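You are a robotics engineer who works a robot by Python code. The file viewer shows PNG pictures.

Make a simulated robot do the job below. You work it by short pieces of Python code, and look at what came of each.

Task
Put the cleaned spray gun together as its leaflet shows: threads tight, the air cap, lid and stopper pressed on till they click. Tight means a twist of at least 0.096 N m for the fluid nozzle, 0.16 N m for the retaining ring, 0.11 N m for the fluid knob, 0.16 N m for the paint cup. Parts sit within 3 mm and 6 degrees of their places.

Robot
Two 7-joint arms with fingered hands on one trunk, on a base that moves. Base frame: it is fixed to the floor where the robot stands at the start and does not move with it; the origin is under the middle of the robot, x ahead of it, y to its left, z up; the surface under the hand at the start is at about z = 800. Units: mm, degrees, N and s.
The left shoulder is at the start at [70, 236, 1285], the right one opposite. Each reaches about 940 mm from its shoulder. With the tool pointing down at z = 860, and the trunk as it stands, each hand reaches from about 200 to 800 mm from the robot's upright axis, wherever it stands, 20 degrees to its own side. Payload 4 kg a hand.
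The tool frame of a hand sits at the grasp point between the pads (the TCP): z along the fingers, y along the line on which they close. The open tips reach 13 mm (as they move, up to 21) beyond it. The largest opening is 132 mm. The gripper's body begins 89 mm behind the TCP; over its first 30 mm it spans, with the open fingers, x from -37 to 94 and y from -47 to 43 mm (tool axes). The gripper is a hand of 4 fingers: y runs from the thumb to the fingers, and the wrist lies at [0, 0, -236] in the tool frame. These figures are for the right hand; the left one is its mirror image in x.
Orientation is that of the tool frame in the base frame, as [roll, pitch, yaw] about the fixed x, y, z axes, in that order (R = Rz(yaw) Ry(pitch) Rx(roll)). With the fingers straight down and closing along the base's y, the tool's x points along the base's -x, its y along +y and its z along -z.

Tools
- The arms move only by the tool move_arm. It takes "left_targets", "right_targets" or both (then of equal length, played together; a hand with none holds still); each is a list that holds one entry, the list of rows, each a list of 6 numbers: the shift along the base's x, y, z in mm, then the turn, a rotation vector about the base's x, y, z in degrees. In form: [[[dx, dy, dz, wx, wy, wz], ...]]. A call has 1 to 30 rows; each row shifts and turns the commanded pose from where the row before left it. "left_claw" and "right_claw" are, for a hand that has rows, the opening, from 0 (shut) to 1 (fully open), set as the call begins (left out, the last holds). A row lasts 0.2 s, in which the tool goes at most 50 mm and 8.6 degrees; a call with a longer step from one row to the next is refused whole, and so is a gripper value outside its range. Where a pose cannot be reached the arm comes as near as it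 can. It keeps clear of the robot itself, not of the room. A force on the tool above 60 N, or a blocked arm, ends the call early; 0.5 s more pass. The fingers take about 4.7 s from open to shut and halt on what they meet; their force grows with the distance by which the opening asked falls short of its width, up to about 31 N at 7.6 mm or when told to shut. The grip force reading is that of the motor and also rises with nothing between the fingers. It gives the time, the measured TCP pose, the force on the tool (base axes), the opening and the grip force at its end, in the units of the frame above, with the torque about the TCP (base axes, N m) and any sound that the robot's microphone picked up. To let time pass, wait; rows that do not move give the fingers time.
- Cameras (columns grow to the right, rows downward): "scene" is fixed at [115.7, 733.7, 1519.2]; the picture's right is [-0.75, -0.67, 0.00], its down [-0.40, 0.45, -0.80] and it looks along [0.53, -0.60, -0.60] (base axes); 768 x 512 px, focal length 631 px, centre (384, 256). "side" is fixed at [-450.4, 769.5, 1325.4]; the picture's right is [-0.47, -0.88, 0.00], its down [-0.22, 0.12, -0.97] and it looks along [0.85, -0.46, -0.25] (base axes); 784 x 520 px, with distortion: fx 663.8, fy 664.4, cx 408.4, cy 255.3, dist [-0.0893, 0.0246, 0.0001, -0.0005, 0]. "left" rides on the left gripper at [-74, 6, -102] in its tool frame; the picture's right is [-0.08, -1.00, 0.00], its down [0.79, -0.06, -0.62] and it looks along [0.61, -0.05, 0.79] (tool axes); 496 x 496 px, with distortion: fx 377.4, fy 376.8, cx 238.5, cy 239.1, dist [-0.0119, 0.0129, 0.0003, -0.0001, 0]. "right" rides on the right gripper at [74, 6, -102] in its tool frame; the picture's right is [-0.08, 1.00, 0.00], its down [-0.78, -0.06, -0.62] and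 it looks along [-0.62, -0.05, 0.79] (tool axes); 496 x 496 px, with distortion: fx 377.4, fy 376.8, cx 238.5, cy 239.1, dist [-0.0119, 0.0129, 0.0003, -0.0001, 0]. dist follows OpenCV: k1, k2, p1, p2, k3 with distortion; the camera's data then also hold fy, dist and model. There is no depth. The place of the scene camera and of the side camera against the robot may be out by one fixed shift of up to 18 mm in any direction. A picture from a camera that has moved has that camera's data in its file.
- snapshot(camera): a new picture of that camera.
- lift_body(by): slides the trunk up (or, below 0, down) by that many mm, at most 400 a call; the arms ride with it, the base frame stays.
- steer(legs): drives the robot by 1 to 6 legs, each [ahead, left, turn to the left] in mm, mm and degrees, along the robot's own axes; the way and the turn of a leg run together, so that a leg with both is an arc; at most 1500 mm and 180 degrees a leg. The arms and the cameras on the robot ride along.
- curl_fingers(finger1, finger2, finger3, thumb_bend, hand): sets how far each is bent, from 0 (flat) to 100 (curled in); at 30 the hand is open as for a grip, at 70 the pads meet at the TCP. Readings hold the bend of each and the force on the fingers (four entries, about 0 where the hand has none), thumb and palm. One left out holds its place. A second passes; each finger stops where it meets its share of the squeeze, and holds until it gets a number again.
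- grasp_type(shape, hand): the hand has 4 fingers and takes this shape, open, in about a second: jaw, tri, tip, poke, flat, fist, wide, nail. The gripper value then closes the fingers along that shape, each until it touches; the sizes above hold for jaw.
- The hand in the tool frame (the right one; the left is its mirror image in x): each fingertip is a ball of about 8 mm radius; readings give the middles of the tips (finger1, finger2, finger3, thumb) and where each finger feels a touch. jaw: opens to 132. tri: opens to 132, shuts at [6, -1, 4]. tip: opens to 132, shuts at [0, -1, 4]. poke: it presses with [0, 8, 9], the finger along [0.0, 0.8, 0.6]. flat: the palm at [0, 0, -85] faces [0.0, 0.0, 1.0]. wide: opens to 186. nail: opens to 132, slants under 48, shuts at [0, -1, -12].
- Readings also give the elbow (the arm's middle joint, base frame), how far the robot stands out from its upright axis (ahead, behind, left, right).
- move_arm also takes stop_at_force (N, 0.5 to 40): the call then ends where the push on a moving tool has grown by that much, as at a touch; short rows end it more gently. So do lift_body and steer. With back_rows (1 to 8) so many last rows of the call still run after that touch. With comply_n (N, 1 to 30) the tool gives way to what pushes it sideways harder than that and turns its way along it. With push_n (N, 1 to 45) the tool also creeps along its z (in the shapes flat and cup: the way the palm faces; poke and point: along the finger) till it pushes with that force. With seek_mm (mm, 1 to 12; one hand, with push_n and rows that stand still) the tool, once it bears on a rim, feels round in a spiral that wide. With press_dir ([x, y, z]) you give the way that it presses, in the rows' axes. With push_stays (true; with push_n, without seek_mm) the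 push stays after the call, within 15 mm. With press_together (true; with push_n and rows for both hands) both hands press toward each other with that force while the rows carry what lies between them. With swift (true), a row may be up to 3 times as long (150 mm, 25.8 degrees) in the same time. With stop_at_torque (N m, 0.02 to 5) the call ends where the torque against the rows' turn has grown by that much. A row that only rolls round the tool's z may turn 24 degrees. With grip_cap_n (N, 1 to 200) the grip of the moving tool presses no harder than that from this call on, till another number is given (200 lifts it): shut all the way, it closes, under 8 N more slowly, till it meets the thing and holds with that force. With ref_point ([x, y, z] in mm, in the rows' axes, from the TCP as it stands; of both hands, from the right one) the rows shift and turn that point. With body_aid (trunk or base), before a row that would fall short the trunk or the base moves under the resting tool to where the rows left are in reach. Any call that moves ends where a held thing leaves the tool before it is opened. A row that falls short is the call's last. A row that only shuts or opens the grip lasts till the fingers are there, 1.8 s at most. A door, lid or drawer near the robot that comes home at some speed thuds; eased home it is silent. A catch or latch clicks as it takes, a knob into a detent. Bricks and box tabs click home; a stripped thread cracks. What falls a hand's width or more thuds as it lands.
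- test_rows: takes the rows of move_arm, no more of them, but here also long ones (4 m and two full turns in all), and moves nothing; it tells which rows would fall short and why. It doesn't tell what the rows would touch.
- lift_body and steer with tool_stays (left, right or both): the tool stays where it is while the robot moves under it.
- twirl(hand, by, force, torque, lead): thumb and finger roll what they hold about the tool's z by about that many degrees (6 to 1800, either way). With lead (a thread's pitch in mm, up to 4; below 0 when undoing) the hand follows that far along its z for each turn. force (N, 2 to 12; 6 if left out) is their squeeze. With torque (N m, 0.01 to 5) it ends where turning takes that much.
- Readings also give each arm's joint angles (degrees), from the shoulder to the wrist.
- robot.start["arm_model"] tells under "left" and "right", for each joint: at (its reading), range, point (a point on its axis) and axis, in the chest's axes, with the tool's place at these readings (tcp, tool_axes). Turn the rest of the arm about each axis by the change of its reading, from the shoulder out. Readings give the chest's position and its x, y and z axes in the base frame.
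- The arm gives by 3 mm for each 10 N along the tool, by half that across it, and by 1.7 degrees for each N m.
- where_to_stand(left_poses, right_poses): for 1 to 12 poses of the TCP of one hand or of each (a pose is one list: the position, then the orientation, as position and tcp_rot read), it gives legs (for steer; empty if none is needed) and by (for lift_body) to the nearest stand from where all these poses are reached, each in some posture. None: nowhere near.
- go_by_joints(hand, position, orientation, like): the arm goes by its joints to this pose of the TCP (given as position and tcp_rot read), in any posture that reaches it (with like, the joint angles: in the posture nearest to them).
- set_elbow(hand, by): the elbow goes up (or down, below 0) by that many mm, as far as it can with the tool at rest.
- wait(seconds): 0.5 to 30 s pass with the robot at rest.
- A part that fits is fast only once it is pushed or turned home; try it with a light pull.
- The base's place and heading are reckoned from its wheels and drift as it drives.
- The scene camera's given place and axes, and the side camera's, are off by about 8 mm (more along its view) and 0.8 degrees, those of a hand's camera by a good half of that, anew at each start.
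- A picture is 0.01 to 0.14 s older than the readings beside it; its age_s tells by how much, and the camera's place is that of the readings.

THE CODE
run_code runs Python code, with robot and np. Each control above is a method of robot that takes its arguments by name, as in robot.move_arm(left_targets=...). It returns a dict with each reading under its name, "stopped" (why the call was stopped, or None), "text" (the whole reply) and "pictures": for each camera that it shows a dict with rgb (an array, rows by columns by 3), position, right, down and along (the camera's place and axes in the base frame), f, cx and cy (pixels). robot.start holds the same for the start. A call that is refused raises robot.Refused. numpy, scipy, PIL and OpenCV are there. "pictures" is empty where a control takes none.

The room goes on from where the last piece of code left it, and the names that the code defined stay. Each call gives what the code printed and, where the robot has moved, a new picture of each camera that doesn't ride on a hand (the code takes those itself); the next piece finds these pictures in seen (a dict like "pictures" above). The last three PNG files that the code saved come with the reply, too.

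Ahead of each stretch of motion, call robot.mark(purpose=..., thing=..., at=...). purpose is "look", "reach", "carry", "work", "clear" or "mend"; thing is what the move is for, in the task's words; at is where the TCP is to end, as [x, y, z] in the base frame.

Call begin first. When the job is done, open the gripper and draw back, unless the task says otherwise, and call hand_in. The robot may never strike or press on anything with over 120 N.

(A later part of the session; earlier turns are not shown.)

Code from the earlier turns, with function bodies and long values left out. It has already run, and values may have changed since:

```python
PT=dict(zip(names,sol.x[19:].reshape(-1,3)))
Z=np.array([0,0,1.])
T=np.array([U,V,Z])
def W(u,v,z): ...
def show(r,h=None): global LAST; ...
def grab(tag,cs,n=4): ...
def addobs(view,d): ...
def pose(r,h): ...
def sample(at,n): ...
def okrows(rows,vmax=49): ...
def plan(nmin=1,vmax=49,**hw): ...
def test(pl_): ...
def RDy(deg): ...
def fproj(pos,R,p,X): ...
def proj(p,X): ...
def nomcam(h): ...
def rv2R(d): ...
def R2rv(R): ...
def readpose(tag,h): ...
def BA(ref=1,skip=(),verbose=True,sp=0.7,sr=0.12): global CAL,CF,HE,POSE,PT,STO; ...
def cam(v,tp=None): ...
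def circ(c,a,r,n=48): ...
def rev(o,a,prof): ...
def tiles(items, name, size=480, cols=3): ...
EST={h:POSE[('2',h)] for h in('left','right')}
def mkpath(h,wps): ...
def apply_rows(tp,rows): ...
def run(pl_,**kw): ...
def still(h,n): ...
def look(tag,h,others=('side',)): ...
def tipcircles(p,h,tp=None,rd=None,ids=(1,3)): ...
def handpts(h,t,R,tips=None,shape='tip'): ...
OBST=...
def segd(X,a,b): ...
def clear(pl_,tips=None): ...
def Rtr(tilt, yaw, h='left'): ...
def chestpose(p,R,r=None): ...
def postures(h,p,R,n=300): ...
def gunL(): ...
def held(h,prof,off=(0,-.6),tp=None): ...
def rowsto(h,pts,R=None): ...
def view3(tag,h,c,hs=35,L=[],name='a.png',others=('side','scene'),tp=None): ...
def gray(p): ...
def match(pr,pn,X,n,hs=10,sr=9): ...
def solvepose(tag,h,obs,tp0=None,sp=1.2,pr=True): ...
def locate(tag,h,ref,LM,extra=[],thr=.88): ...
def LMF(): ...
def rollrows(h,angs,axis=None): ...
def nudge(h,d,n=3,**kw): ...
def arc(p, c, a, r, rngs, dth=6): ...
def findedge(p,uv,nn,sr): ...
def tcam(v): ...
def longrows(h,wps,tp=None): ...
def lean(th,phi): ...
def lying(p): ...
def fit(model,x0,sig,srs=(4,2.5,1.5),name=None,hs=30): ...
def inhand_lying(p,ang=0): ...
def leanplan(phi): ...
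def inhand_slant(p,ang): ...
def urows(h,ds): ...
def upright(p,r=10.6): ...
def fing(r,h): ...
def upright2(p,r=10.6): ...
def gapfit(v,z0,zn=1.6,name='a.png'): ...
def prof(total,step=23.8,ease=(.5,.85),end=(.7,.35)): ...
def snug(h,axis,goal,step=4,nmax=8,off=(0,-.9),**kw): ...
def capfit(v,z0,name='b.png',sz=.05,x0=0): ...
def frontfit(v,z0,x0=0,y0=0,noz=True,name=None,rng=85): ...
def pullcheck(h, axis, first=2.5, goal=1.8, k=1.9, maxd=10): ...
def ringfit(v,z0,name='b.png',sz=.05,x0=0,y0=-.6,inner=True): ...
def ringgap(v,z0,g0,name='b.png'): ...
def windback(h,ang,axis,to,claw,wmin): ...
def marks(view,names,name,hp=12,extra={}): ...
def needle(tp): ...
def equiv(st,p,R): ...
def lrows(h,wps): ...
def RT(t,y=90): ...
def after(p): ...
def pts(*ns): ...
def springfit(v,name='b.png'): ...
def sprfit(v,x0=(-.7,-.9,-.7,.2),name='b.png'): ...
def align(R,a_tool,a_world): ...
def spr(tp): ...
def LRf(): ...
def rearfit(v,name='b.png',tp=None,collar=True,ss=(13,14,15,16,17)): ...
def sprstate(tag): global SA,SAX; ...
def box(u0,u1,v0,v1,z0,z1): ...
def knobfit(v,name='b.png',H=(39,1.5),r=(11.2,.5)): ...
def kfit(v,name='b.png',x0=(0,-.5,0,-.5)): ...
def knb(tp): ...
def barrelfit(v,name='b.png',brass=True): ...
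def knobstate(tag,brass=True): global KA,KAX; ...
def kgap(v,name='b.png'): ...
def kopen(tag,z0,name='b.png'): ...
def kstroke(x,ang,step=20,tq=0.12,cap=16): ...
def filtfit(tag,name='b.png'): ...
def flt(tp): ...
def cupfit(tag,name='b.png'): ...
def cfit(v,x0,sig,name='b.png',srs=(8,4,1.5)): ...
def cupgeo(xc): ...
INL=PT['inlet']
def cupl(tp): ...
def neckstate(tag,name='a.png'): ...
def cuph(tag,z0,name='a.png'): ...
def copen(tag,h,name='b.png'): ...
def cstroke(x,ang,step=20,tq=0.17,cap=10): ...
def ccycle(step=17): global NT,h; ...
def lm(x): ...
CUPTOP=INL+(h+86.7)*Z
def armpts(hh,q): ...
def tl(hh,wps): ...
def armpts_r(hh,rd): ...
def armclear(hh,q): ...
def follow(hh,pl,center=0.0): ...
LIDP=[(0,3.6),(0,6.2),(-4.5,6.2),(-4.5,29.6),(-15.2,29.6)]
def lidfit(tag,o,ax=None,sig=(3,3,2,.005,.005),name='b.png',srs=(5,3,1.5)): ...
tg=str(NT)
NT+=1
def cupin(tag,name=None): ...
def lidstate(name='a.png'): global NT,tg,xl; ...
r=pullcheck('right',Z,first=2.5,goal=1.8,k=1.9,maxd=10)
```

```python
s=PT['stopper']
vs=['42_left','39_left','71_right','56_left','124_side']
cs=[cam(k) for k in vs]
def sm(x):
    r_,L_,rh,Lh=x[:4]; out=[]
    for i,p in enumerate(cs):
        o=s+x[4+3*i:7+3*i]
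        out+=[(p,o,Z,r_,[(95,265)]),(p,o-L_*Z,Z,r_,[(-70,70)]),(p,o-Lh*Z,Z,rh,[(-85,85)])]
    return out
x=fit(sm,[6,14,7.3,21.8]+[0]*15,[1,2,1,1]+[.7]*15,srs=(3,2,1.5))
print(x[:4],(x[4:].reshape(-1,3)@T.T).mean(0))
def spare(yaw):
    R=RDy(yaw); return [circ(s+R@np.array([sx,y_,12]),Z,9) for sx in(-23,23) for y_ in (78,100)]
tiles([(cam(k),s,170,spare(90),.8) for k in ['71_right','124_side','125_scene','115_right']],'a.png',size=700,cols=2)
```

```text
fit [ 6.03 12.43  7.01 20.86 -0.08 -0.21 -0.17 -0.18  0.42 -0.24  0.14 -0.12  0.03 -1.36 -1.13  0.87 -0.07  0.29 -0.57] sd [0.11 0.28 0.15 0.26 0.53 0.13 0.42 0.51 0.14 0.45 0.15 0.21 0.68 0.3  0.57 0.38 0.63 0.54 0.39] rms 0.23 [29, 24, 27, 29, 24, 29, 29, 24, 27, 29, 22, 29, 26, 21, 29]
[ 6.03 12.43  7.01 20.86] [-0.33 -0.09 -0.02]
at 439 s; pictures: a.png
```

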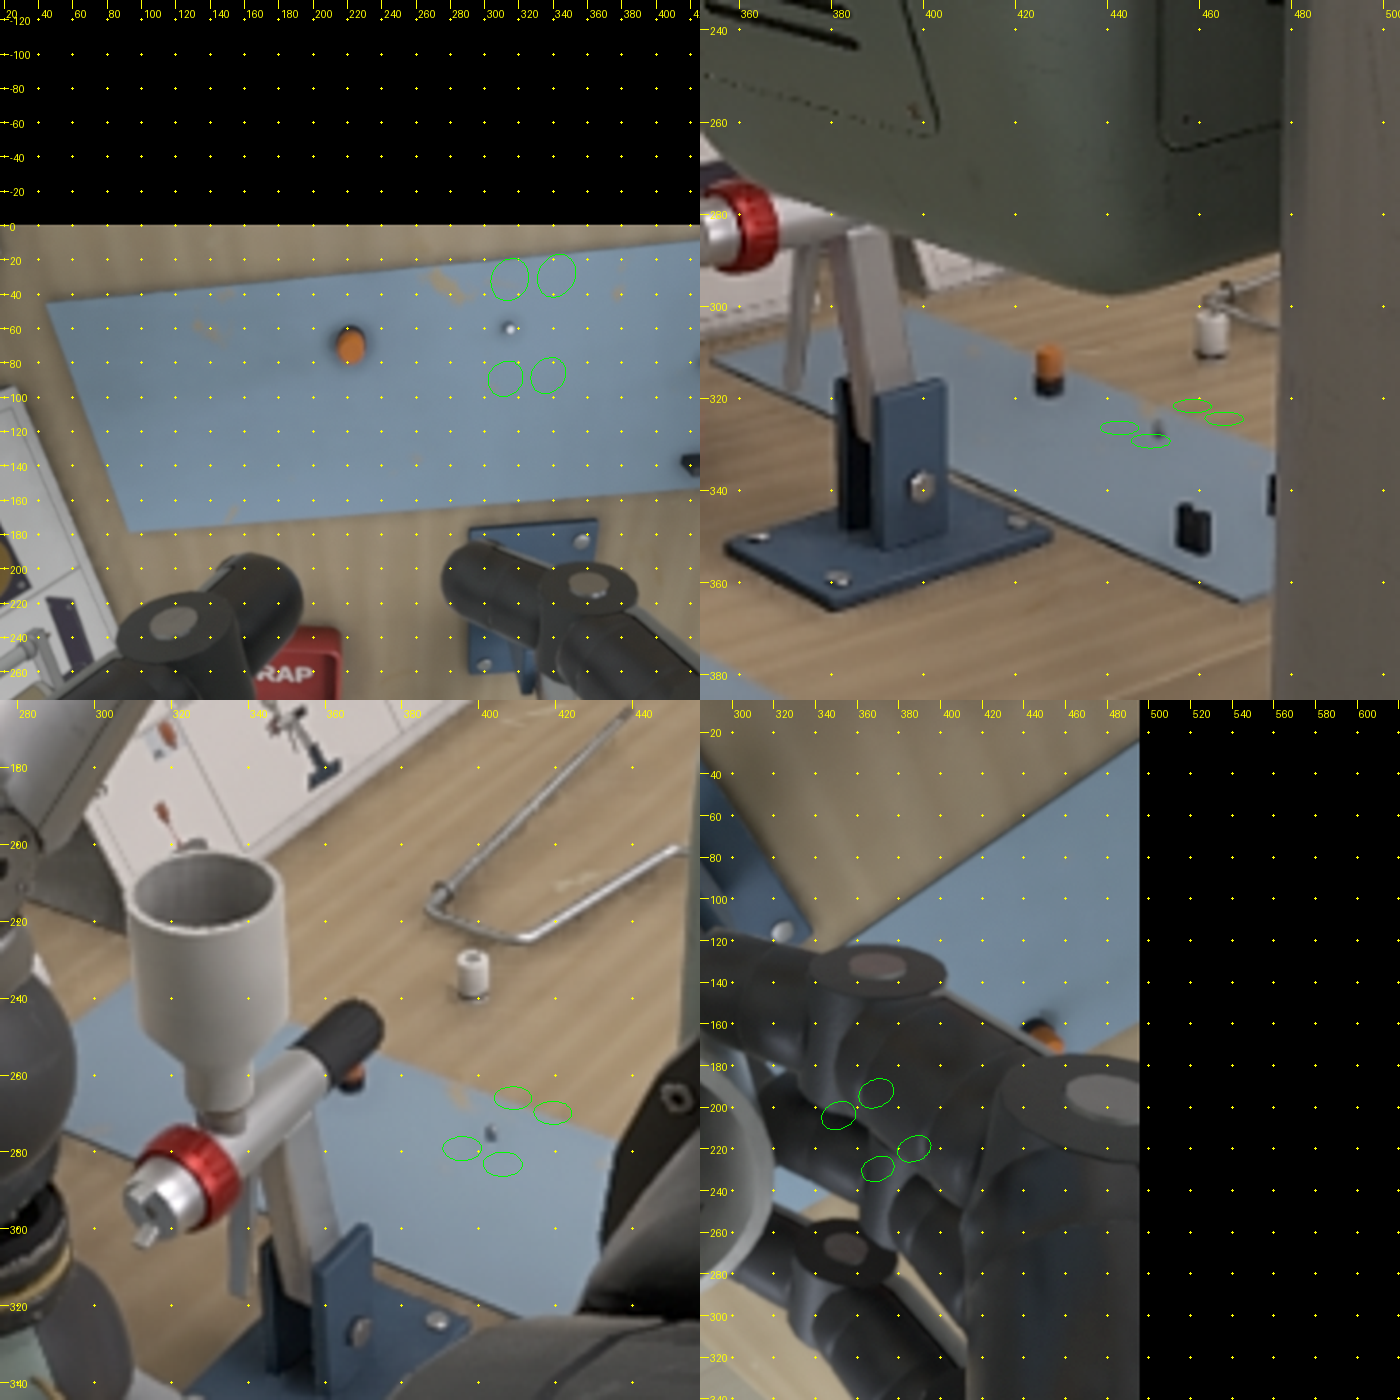

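```python
HOLE=W(678.8,149.7,1078.9)
OBST['cup']=(INL+25*Z,CUPTOP-15*Z,34)
robot.mark(purpose='clear',thing='lid',at=list(map(float,W(679,148,1108))))
r=robot.grasp_type(shape='tip',hand='right'); show(r,'right'); fing(r,'right'); EST['right']=pose(r,'right')
look(str(NT),'right',('scene',)); tg=str(NT); NT+=1
t,R=readpose(tg,'right')[:2]; xl=lidfit(tg,R.T@(HOLE-t),R.T@-Z,sig=(3,3,2,.03,.03)); print(T@(t+R@xl[:3]),T@R@np.r_[xl[3:],1])
R0=EST['right'][1]; R9=RDy(90); rv=R2rv(R9@R0.T)
g=s-R9@np.array([.2,-.5,0]); g[2]=848
pl=plan(nmin=18,right=[(W(680,148,1108),R0),(W(728,50,1112),rv2R(rv*.3)@R0),(W(778,-68,1010),rv2R(rv*.7)@R0),(g+40*Z,R9),(g,R9)])
tx=robot.test_rows(**pl)['text']; assert tx.startswith('every'),tx
clear(pl); print(follow('right',pl)[:,-1].round())
robot.mark(purpose='reach',thing='stopper',at=list(map(float,g-23*Z)))
r=run(pl,right_claw=0.2); fing(r,'right')
look(str(NT),'right',('scene','side')); tg=str(NT); NT+=1
STP=[(0,6),(-12.4,6),(-20.9,7)]
view3(tg,'right',s,35,rev(s,Z,STP))
```

```text
t=439.6 right uvz=[ 678.93  149.64 1079.6 ] rpy=[-179.8, 0.6, 170.0] F(uvz)=[-0.13  0.43  0.1 ] M(uvz)=[0.01, -0.002, -0.05] w=125.5 gf=0.0 q=[131.7, 37.1, -120.3, 124.4, -69.5, 24.4, 107.2]
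   tips [[22.6, 98.6, -8.6], [0.0, 71.8, 6.0], [-22.9, 93.7, -5.3], [-0.6, -71.7, 4.4]] [5.0, 31.0, 11.0, 33.0] [0.0, 0.0, 0.1, 0.0, 0.0, 0.0]
   look 134 read [ 679.36  149.71 1079.55] est [ 678.93  149.64 1079.6 ]
fit [0.34 0.16 1.66 0.02 0.01] sd [0.15 0.07 0.25 0.01 0.01] rms 0.23 [60, 22, 17]
[ 679.11  149.97 1077.89] [-0.01  0.01 -1.  ]
right clearance {'cup': (14, 4), 'table': (30, 17)}
[142. 150. 153. 159. 169. 180. 188. 193. 198. 201. 201. 196. 190. 184. 181. 179. 179. 177.]
t=444.4 right uvz=[782.46 -79.11 850.7 ] rpy=[-179.6, -0.1, -79.8] F(uvz)=[-0.06  0.82  0.5 ] M(uvz)=[0.007, 0.039, 0.01] w=27.5 gf=0.0 q=[97.1, 56.2, -123.1, 89.2, -62.6, 4.0, -53.0]
   stopped: None {"right joints allow a turn about the tool's z of": [230.0, -120.0]}
   reading-prediction [ 2.51 -2.27  2.7 ] [-0.1 -0.4  0. ]
   tips [[22.1, 103.2, -12.2], [-0.5, 21.5, 5.4], [-23.0, 95.3, -6.9], [-0.1, -22.7, 3.5]] [1.0, 62.0, 7.0, 62.0] [0.0, 0.0, 0.0, 0.1, 0.0, 0.0]
   look 135 read [782.26 -79.93 850.52] est [782.46 -79.11 850.7 ]
at 444 s; pictures: scene, side, b.png, a.png
```

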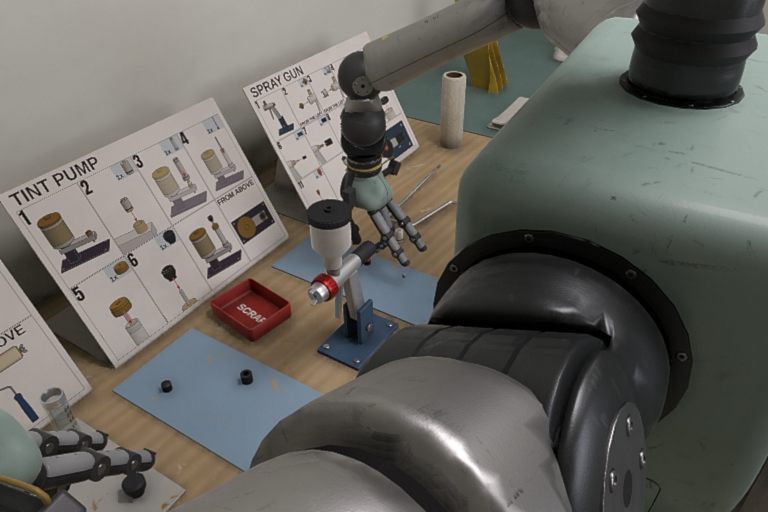

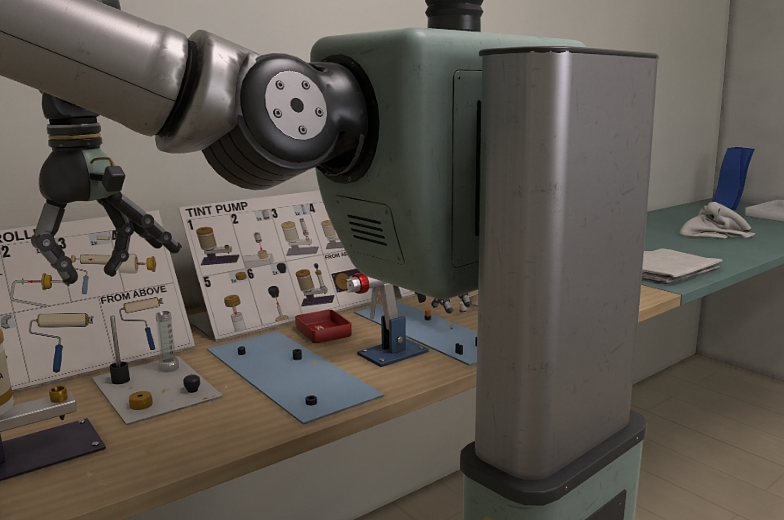

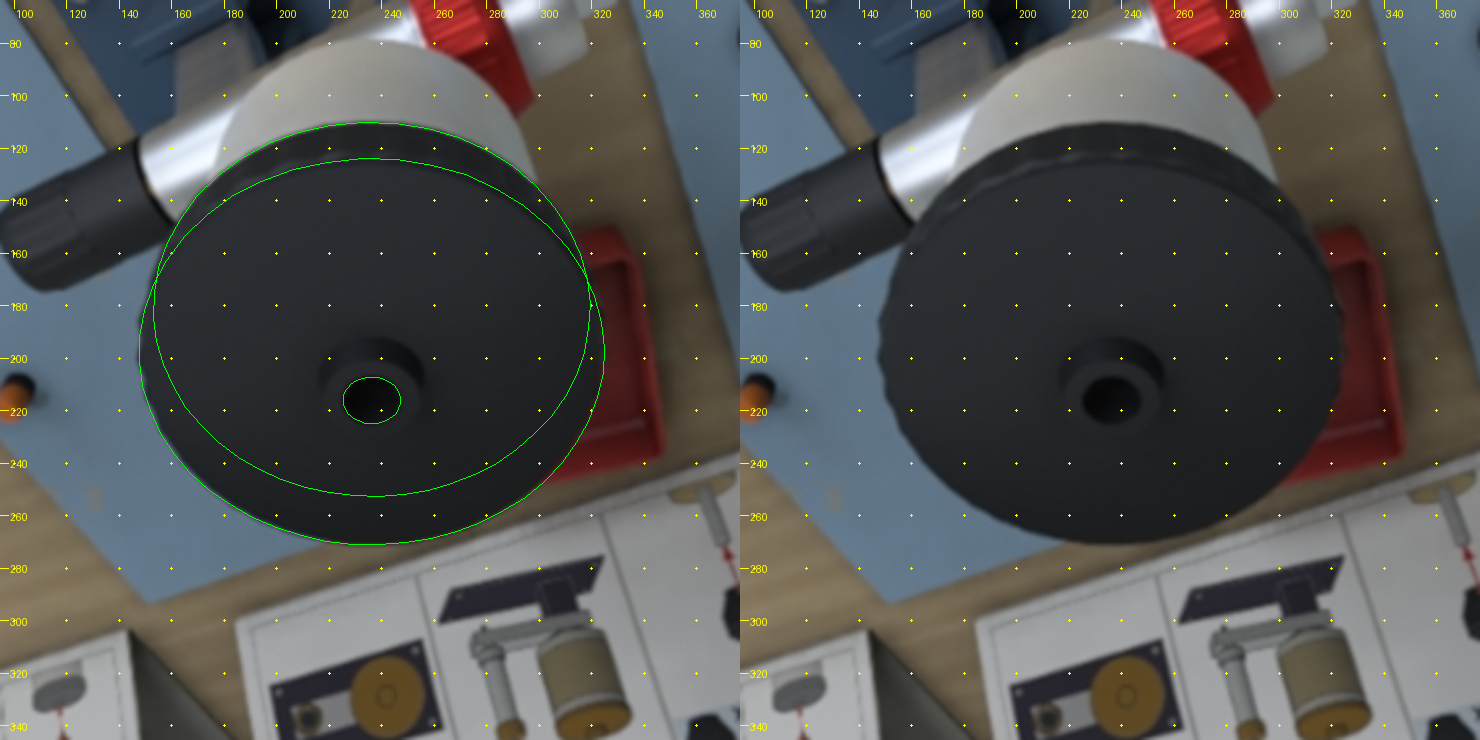

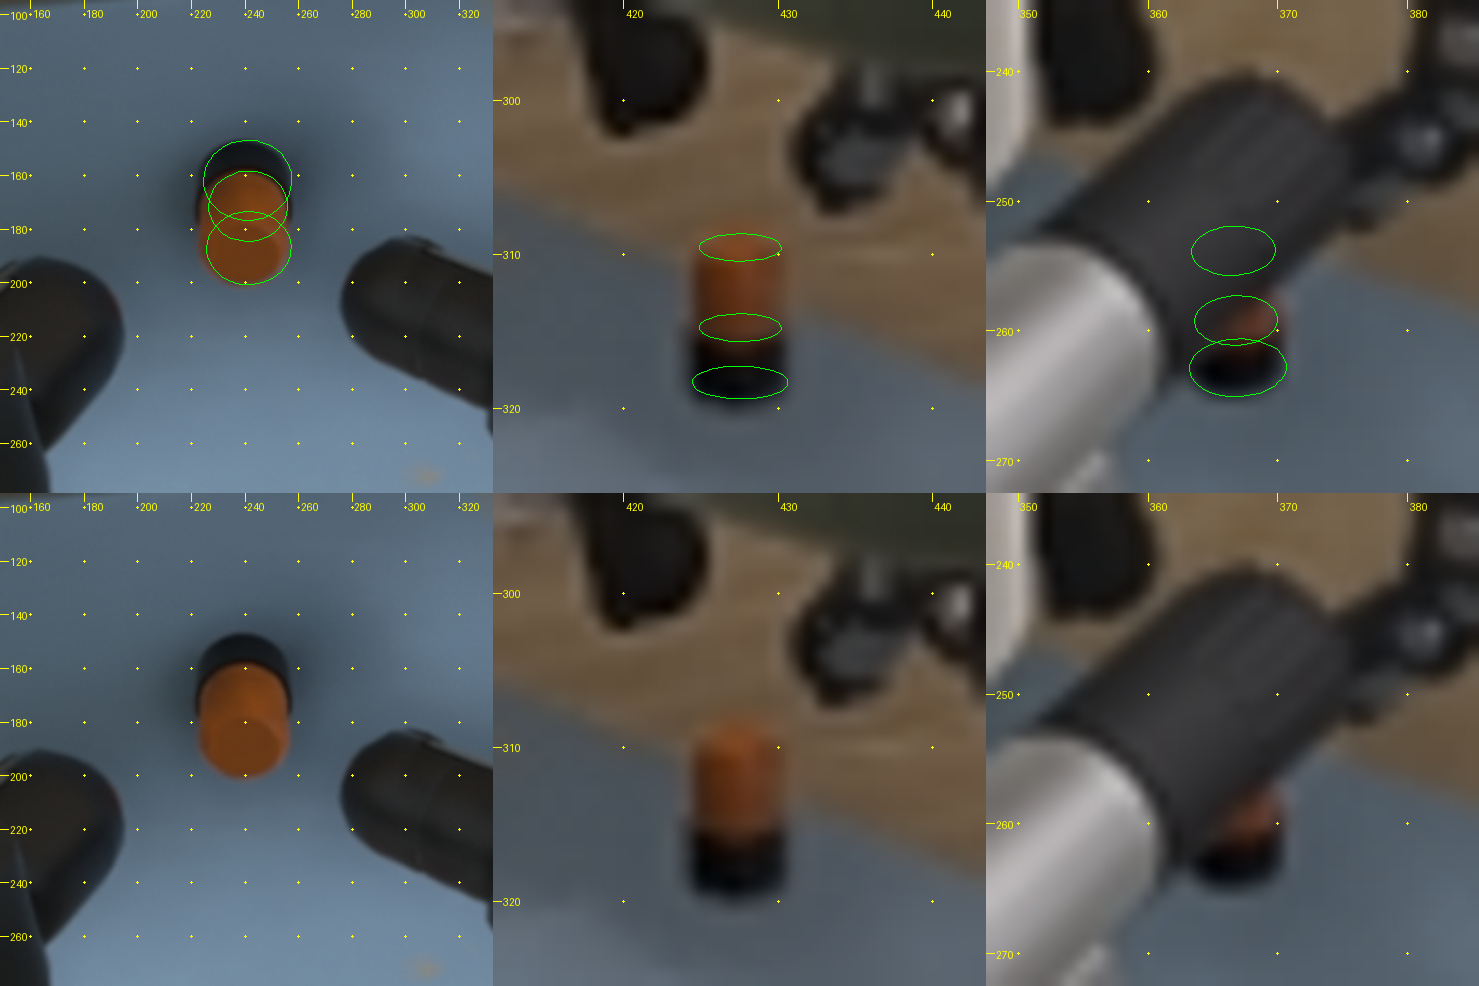

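```python
t,R=readpose(tg,'right')[:2]
cs=[cam(k) for k in [tg+'_right','42_left','39_left','56_left']]
def sm(x):
    r_,L_,rh,Lh,rt=x[:5]; out=[]
    for i,p in enumerate(cs):
        o=s+x[5+3*i:8+3*i]
        out+=[(p,o,Z,rt,[(150,210)]),(p,o-1.5*Z,Z,r_,[(90,110),(250,270)]),(p,o-L_*Z,Z,r_,[(-80,80)]),(p,o-Lh*Z,Z,rh,[(-85,85)])]
    return out
x=fit(sm,[6.6,12.4,7.3,21,6]+list(W(.9,0,0))+[0]*9,[1,2,1,1,1]+[.7]*12,srs=(3,2,1.5),name='b.png',hs=20)
print(x[:5],(x[5:].reshape(-1,3)@T.T)); SG=x[:5].copy(); s1=s+x[5:8]
goal=s1-R@np.array([.2,-.5,0]); goal[2]=s1[2]-1.2
d=T@(goal-t); print(T@goal,d)
r=run(urows('right',[(d[0]*.55,d[1]*.55,d[2]*.3),(d[0]*.3,d[1]*.3,d[2]*.35),(0,0,d[2]*.23),(0,0,d[2]*.1),(0,0,0)]),right_claw=0.17); fing(r,'right')
look(str(NT),'right',('side',)); tg=str(NT); NT+=1
def stfit(tag,o,ax,sig=(2,2,.6,.003,.003),name='a.png'):
    p=tcam(tag+'_right')
    def m(x):
        a=np.r_[x[3],x[4],1]; a/=np.linalg.norm(a); o=x[:3]
        return [(p,o,a,SG[4],[(150,210)]),(p,o+1.5*a,a,SG[0],[(90,110),(250,270)]),(p,o+SG[1]*a,a,SG[0],[(-80,80)])]
    return fit(m,np.r_[o,ax[:2]],sig,srs=(4,2.5,1.5),name=name,hs=24)
t,R=readpose(tg,'right')[:2]; print(R.T@(s1-t)); xs=stfit(tg,R.T@(s1-t),R.T@-Z)
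```

```text
fit [ 6.39 12.22  7.18 20.83  5.9   0.7   0.28 -0.01 -0.07 -0.25  0.   -0.14  0.42 -0.07 -1.32 -1.14  0.95] sd [0.09 0.31 0.12 0.31 0.25 0.08 0.31 0.6  0.54 0.13 0.43 0.52 0.13 0.46 0.31 0.58 0.41] rms 0.17 [11, 8, 27, 29, 11, 8, 23, 28, 11, 8, 24, 29, 11, 8, 23, 29]
[ 6.39 12.22  7.18 20.83  5.9 ] [[ 0.74  0.15 -0.01]
 [-0.11 -0.23  0.  ]
 [-0.06  0.44 -0.07]
 [-1.5  -0.88  0.95]]
[780.68 -76.69 824.14] [ -1.58   3.24 -26.38]
t=445.7 right uvz=[778.67 -74.16 824.6 ] rpy=[-179.7, -0.1, -79.8] F(uvz)=[-0.91  1.18 -0.3 ] M(uvz)=[-0.031, -0.005, -0.04] w=22.2 gf=0.2 q=[93.6, 55.0, -123.2, 88.0, -59.6, 2.8, -52.7]
   stopped: None {"right joints allow a turn about the tool's z of": [230.0, -120.0]}
   reading-prediction [-2.44  2.2  -0.25] [ 0.   0.1 -0. ]
   tips [[22.1, 103.2, -12.2], [0.5, 18.8, 4.9], [-22.9, 96.7, -6.7], [0.5, -20.8, 4.3]] [0.0, 63.0, 6.0, 63.0] [0.0, 0.1, 0.0, 0.0, 0.0, 0.0]
   look 136 read [778.43 -74.78 824.13] est [780.87 -76.14 824.83]
[ 2.11 -2.76 -1.2 ]
fit [ 1.66 -2.65 -1.19 -0.    0.  ] sd [0.3  0.09 0.45 0.   0.  ] rms 0.17 [11, 8, 27]
at 446 s; pictures: scene, side, b.png, a.png
```

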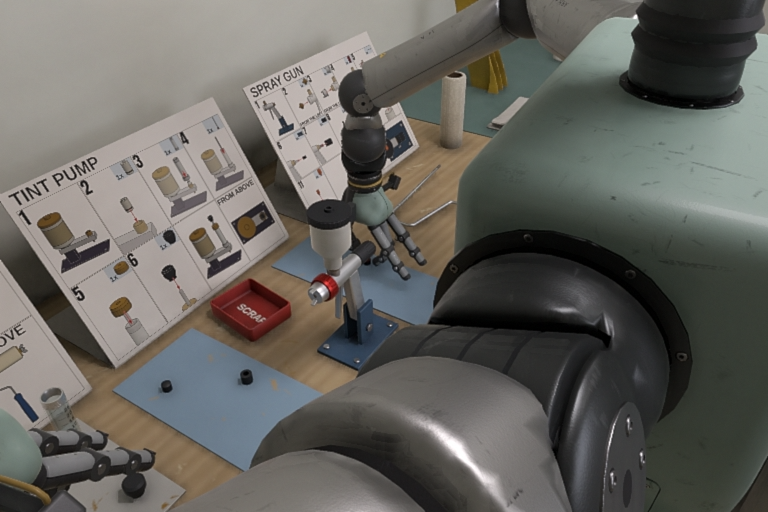

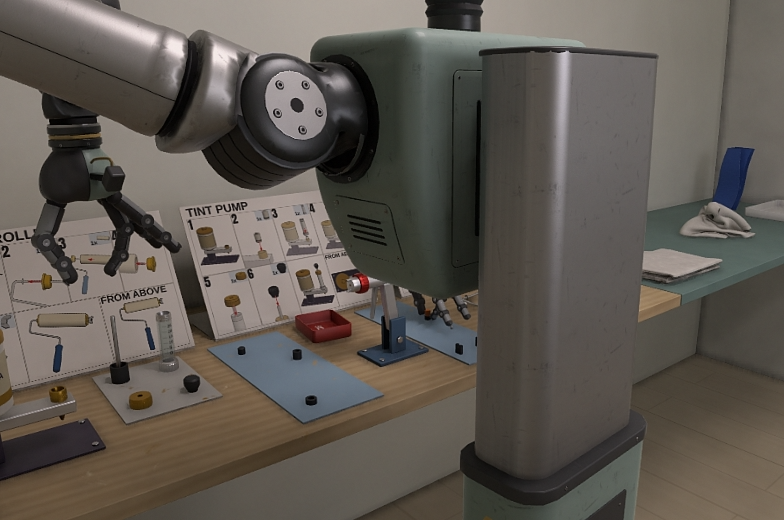

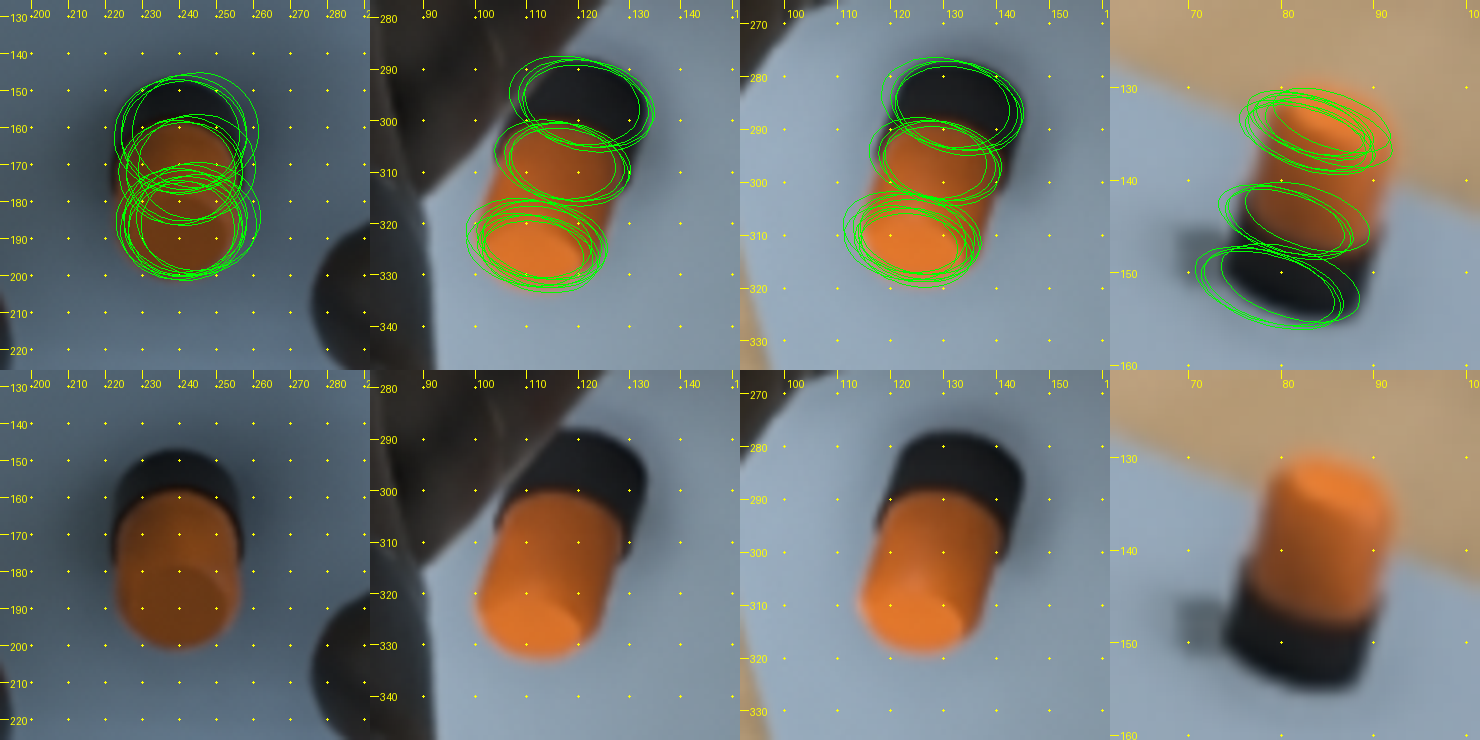

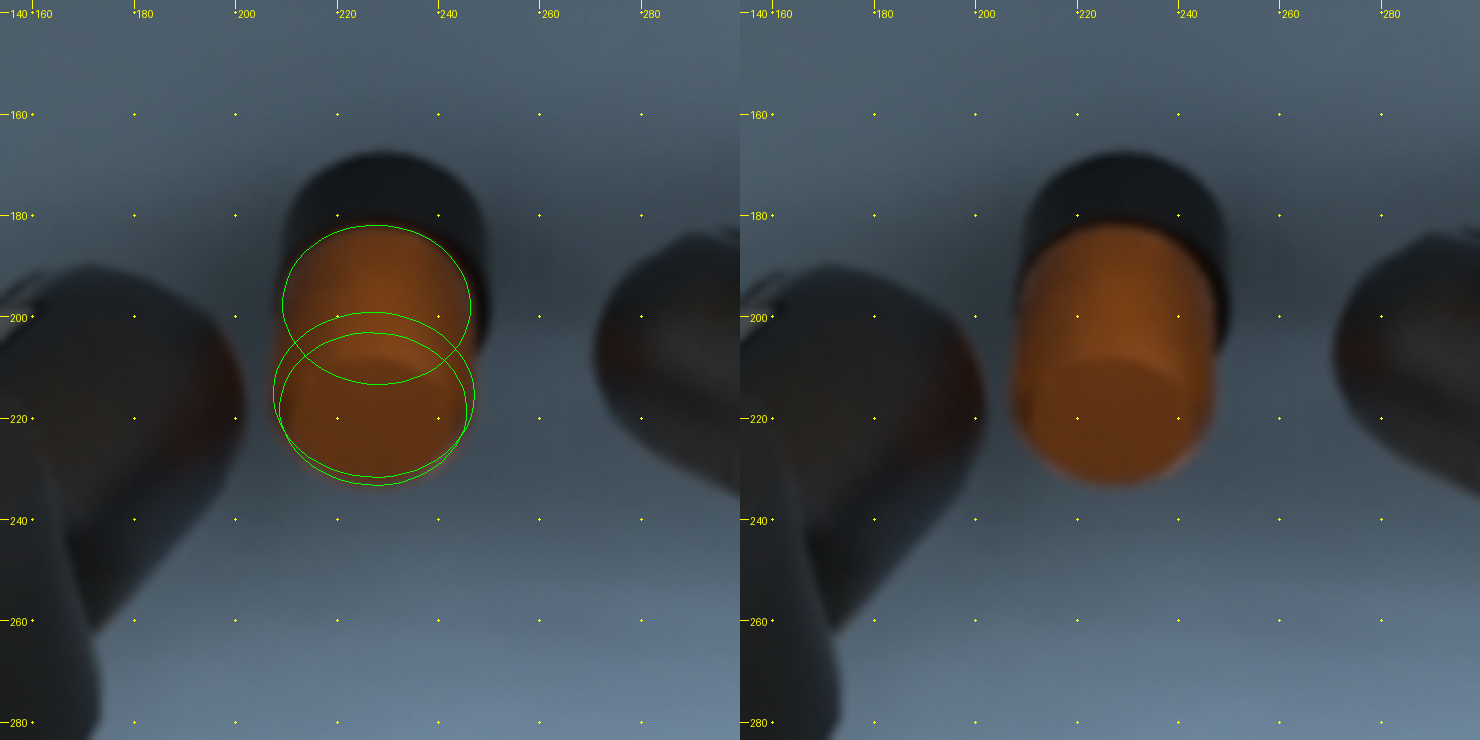

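```python
EST['right']=(t,EST['right'][1])
r=nudge('right',(1.9,-1.5,0),n=1)
look(str(NT),'right',()); tg=str(NT); NT+=1
t,R=readpose(tg,'right')[:2]; print(R.T@(s1-t)); xs=stfit(tg,R.T@(s1-t),R.T@-Z,name=None)
if abs(xs[0]-.2)<.8 and abs(xs[1]+.6)<1.2:
    r=run(still('right',3),right_claw=0,grip_cap_n=10); fing(r,'right')
    look(str(NT),'right',()); tg=str(NT); NT+=1
    t,R=readpose(tg,'right')[:2]; xs=stfit(tg,xs[:3],R.T@-Z,sig=(2,2,.6,.01,.08))
```

```text
t=446.2 right uvz=[780.19 -76.47 822.6 ] rpy=[-179.7, -0.1, -79.8] F(uvz)=[-0.3   0.05  0.  ] M(uvz)=[0.014, -0.033, 0.02] w=22.9 gf=0.1 q=[93.5, 54.8, -123.2, 87.4, -59.5, 3.1, -53.0]
   stopped: None {"right joints allow a turn about the tool's z of": [230.0, -120.0]}
   reading-prediction [-0.14 -0.19 -1.53] [ 0.    0.05 -0.  ]
   look 137 read [780.84 -76.38 822.56] est [780.32 -76.3  823.98]
[ 0.52 -0.36 -2.78]
fit [ 0.94 -0.47 -2.43 -0.    0.  ] sd [0.31 0.09 0.47 0.   0.  ] rms 0.22 [11, 8, 25]
t=448.1 right uvz=[780.09 -76.45 822.7 ] rpy=[-179.7, -0.1, -79.8] F(uvz)=[ 0.   -1.12 -0.1 ] M(uvz)=[0.006, -0.021, 0.05] w=10.8 gf=9.9 q=[93.5, 54.8, -123.2, 87.4, -59.5, 3.0, -53.0]
   stopped: None {'left_mean force': [0.03, 0.09, 0.34], 'right_mean force': [-0.1, 0.15, -0.04], 'right_touch': [None, [1.0, 6.7, 4.2], None, [0.9, -5.8, 2.5]], "right joints allow a turn about the tool's z of": [230.0, -120.0]}
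   reading-prediction [-0.23 -0.15 -1.28] [ 0.    0.02 -0.  ]
   tips [[22.8, 88.7, -1.5], [0.0, 12.0, 4.9], [-22.4, 84.6, 1.3], [0.4, -13.3, 2.2]] [15.0, 68.0, 19.0, 67.0] [0.0, 8.5, 0.1, 0.0, 8.3, 0.0]
   look 138 read [780.76 -76.3  822.66] est [780.29 -76.31 823.85]
fit [ 0.95  0.37 -2.63 -0.   -0.05] sd [0.34 0.23 0.47 0.01 0.03] rms 0.25 [11, 6, 27]
at 448 s; pictures: scene, side, a.png
```

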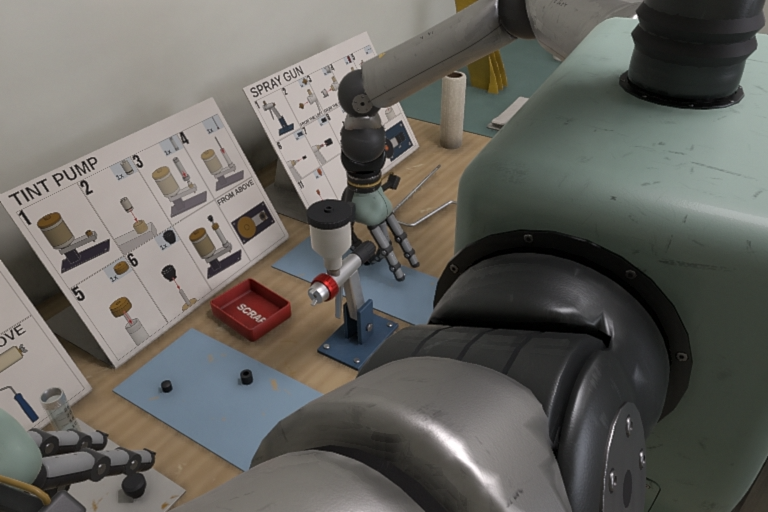

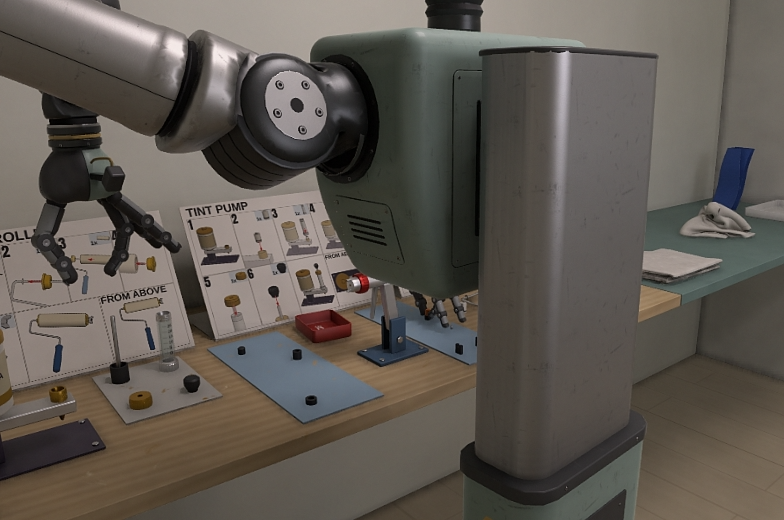

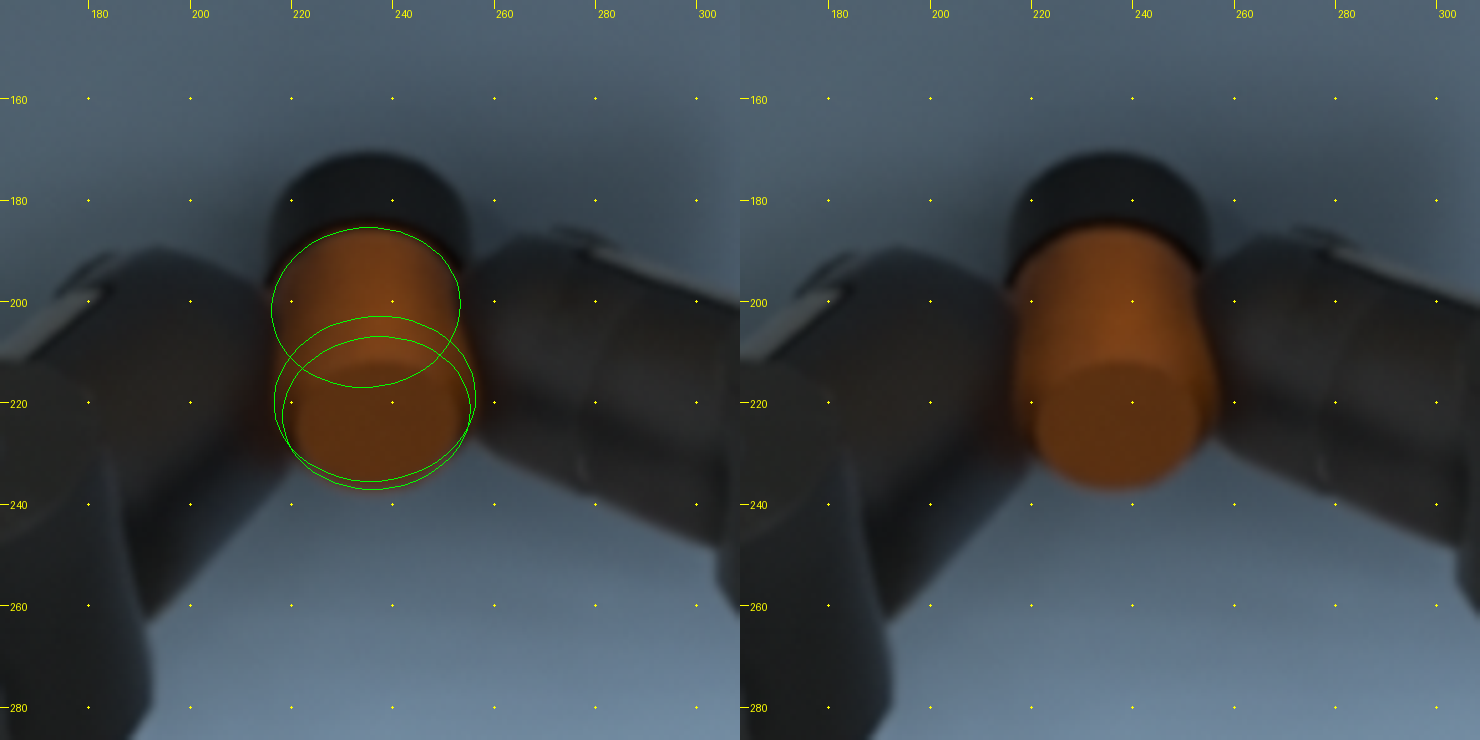

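```python
OBST.pop('stopper',None)
HOLE=W(678.9,149.8,1078.5)
Rs=align(RDy(90),np.array([0,-.05,1])/np.hypot(.05,1),-Z)
tipo=xs[:3]+20*np.array([0,-.05,1])
g=HOLE+11*Z-Rs@tipo; print(T@g)
t0=EST['right'][0]; R0=EST['right'][1]
pl=plan(nmin=17,right=[(t0+25*Z,R0),(t0+W(-3,8,150),R0),(W(735,45,1112),Rs),(g+W(6,-12,16),Rs),(g,Rs)])
tx=robot.test_rows(**pl)['text']; assert tx.startswith('every'),tx
clear(pl)
robot.mark(purpose='carry',thing='stopper',at=list(map(float,g-18*Z)))
r=run(pl); fing(r,'right')
look(str(NT),'right',('scene',)); tg=str(NT); NT+=1
t,R=readpose(tg,'right')[:2]; xs=stfit(tg,xs[:3],np.r_[xs[3:],1],sig=(2,2,.6,.03,.08),name='b.png')
o=t+R@xs[:3]; a=R@np.r_[xs[3:],1]
view3(tg,'right',HOLE+12*Z,40,rev(o,a,[(0,5.9),(12.2,6.4),(20,3)])+rev(HOLE,Z,LIDP),others=('scene',))
```

```text
[ 679.14  150.75 1106.88]
right clearance {'cup': (4, 16), 'table': (14, 0)}
t=452.5 right uvz=[ 681.73  153.91 1107.6 ] rpy=[177.0, 0.2, -79.8] F(uvz)=[-0.62 -0.6   0.6 ] M(uvz)=[-0.033, -0.014, -0.04] w=10.2 gf=9.4 q=[134.1, 35.9, -120.3, 120.2, -70.5, 31.6, -6.0]
   stopped: None {'right_touch': [None, [0.9, 5.8, 4.5], None, [0.2, -6.7, 3.8]], "right joints allow a turn about the tool's z of": [180.0, -170.0]}
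   reading-prediction [2.59 3.16 0.72] [0.2  0.14 0.  ]
   tips [[22.9, 87.4, -0.3], [0.0, 12.0, 4.9], [-23.4, 81.2, 3.5], [0.4, -13.3, 2.2]] [17.0, 68.0, 23.0, 67.0] [0.0, 8.1, 0.0, 0.0, 8.2, 0.0]
   look 139 read [ 681.37  154.09 1107.59] est [ 681.73  153.91 1107.6 ]
fit [ 1.16  0.3  -2.75  0.   -0.05] sd [0.43 0.22 0.49 0.02 0.02] rms 0.22 [11, 7, 27]
at 453 s; pictures: scene, side, b.png, a.png
```

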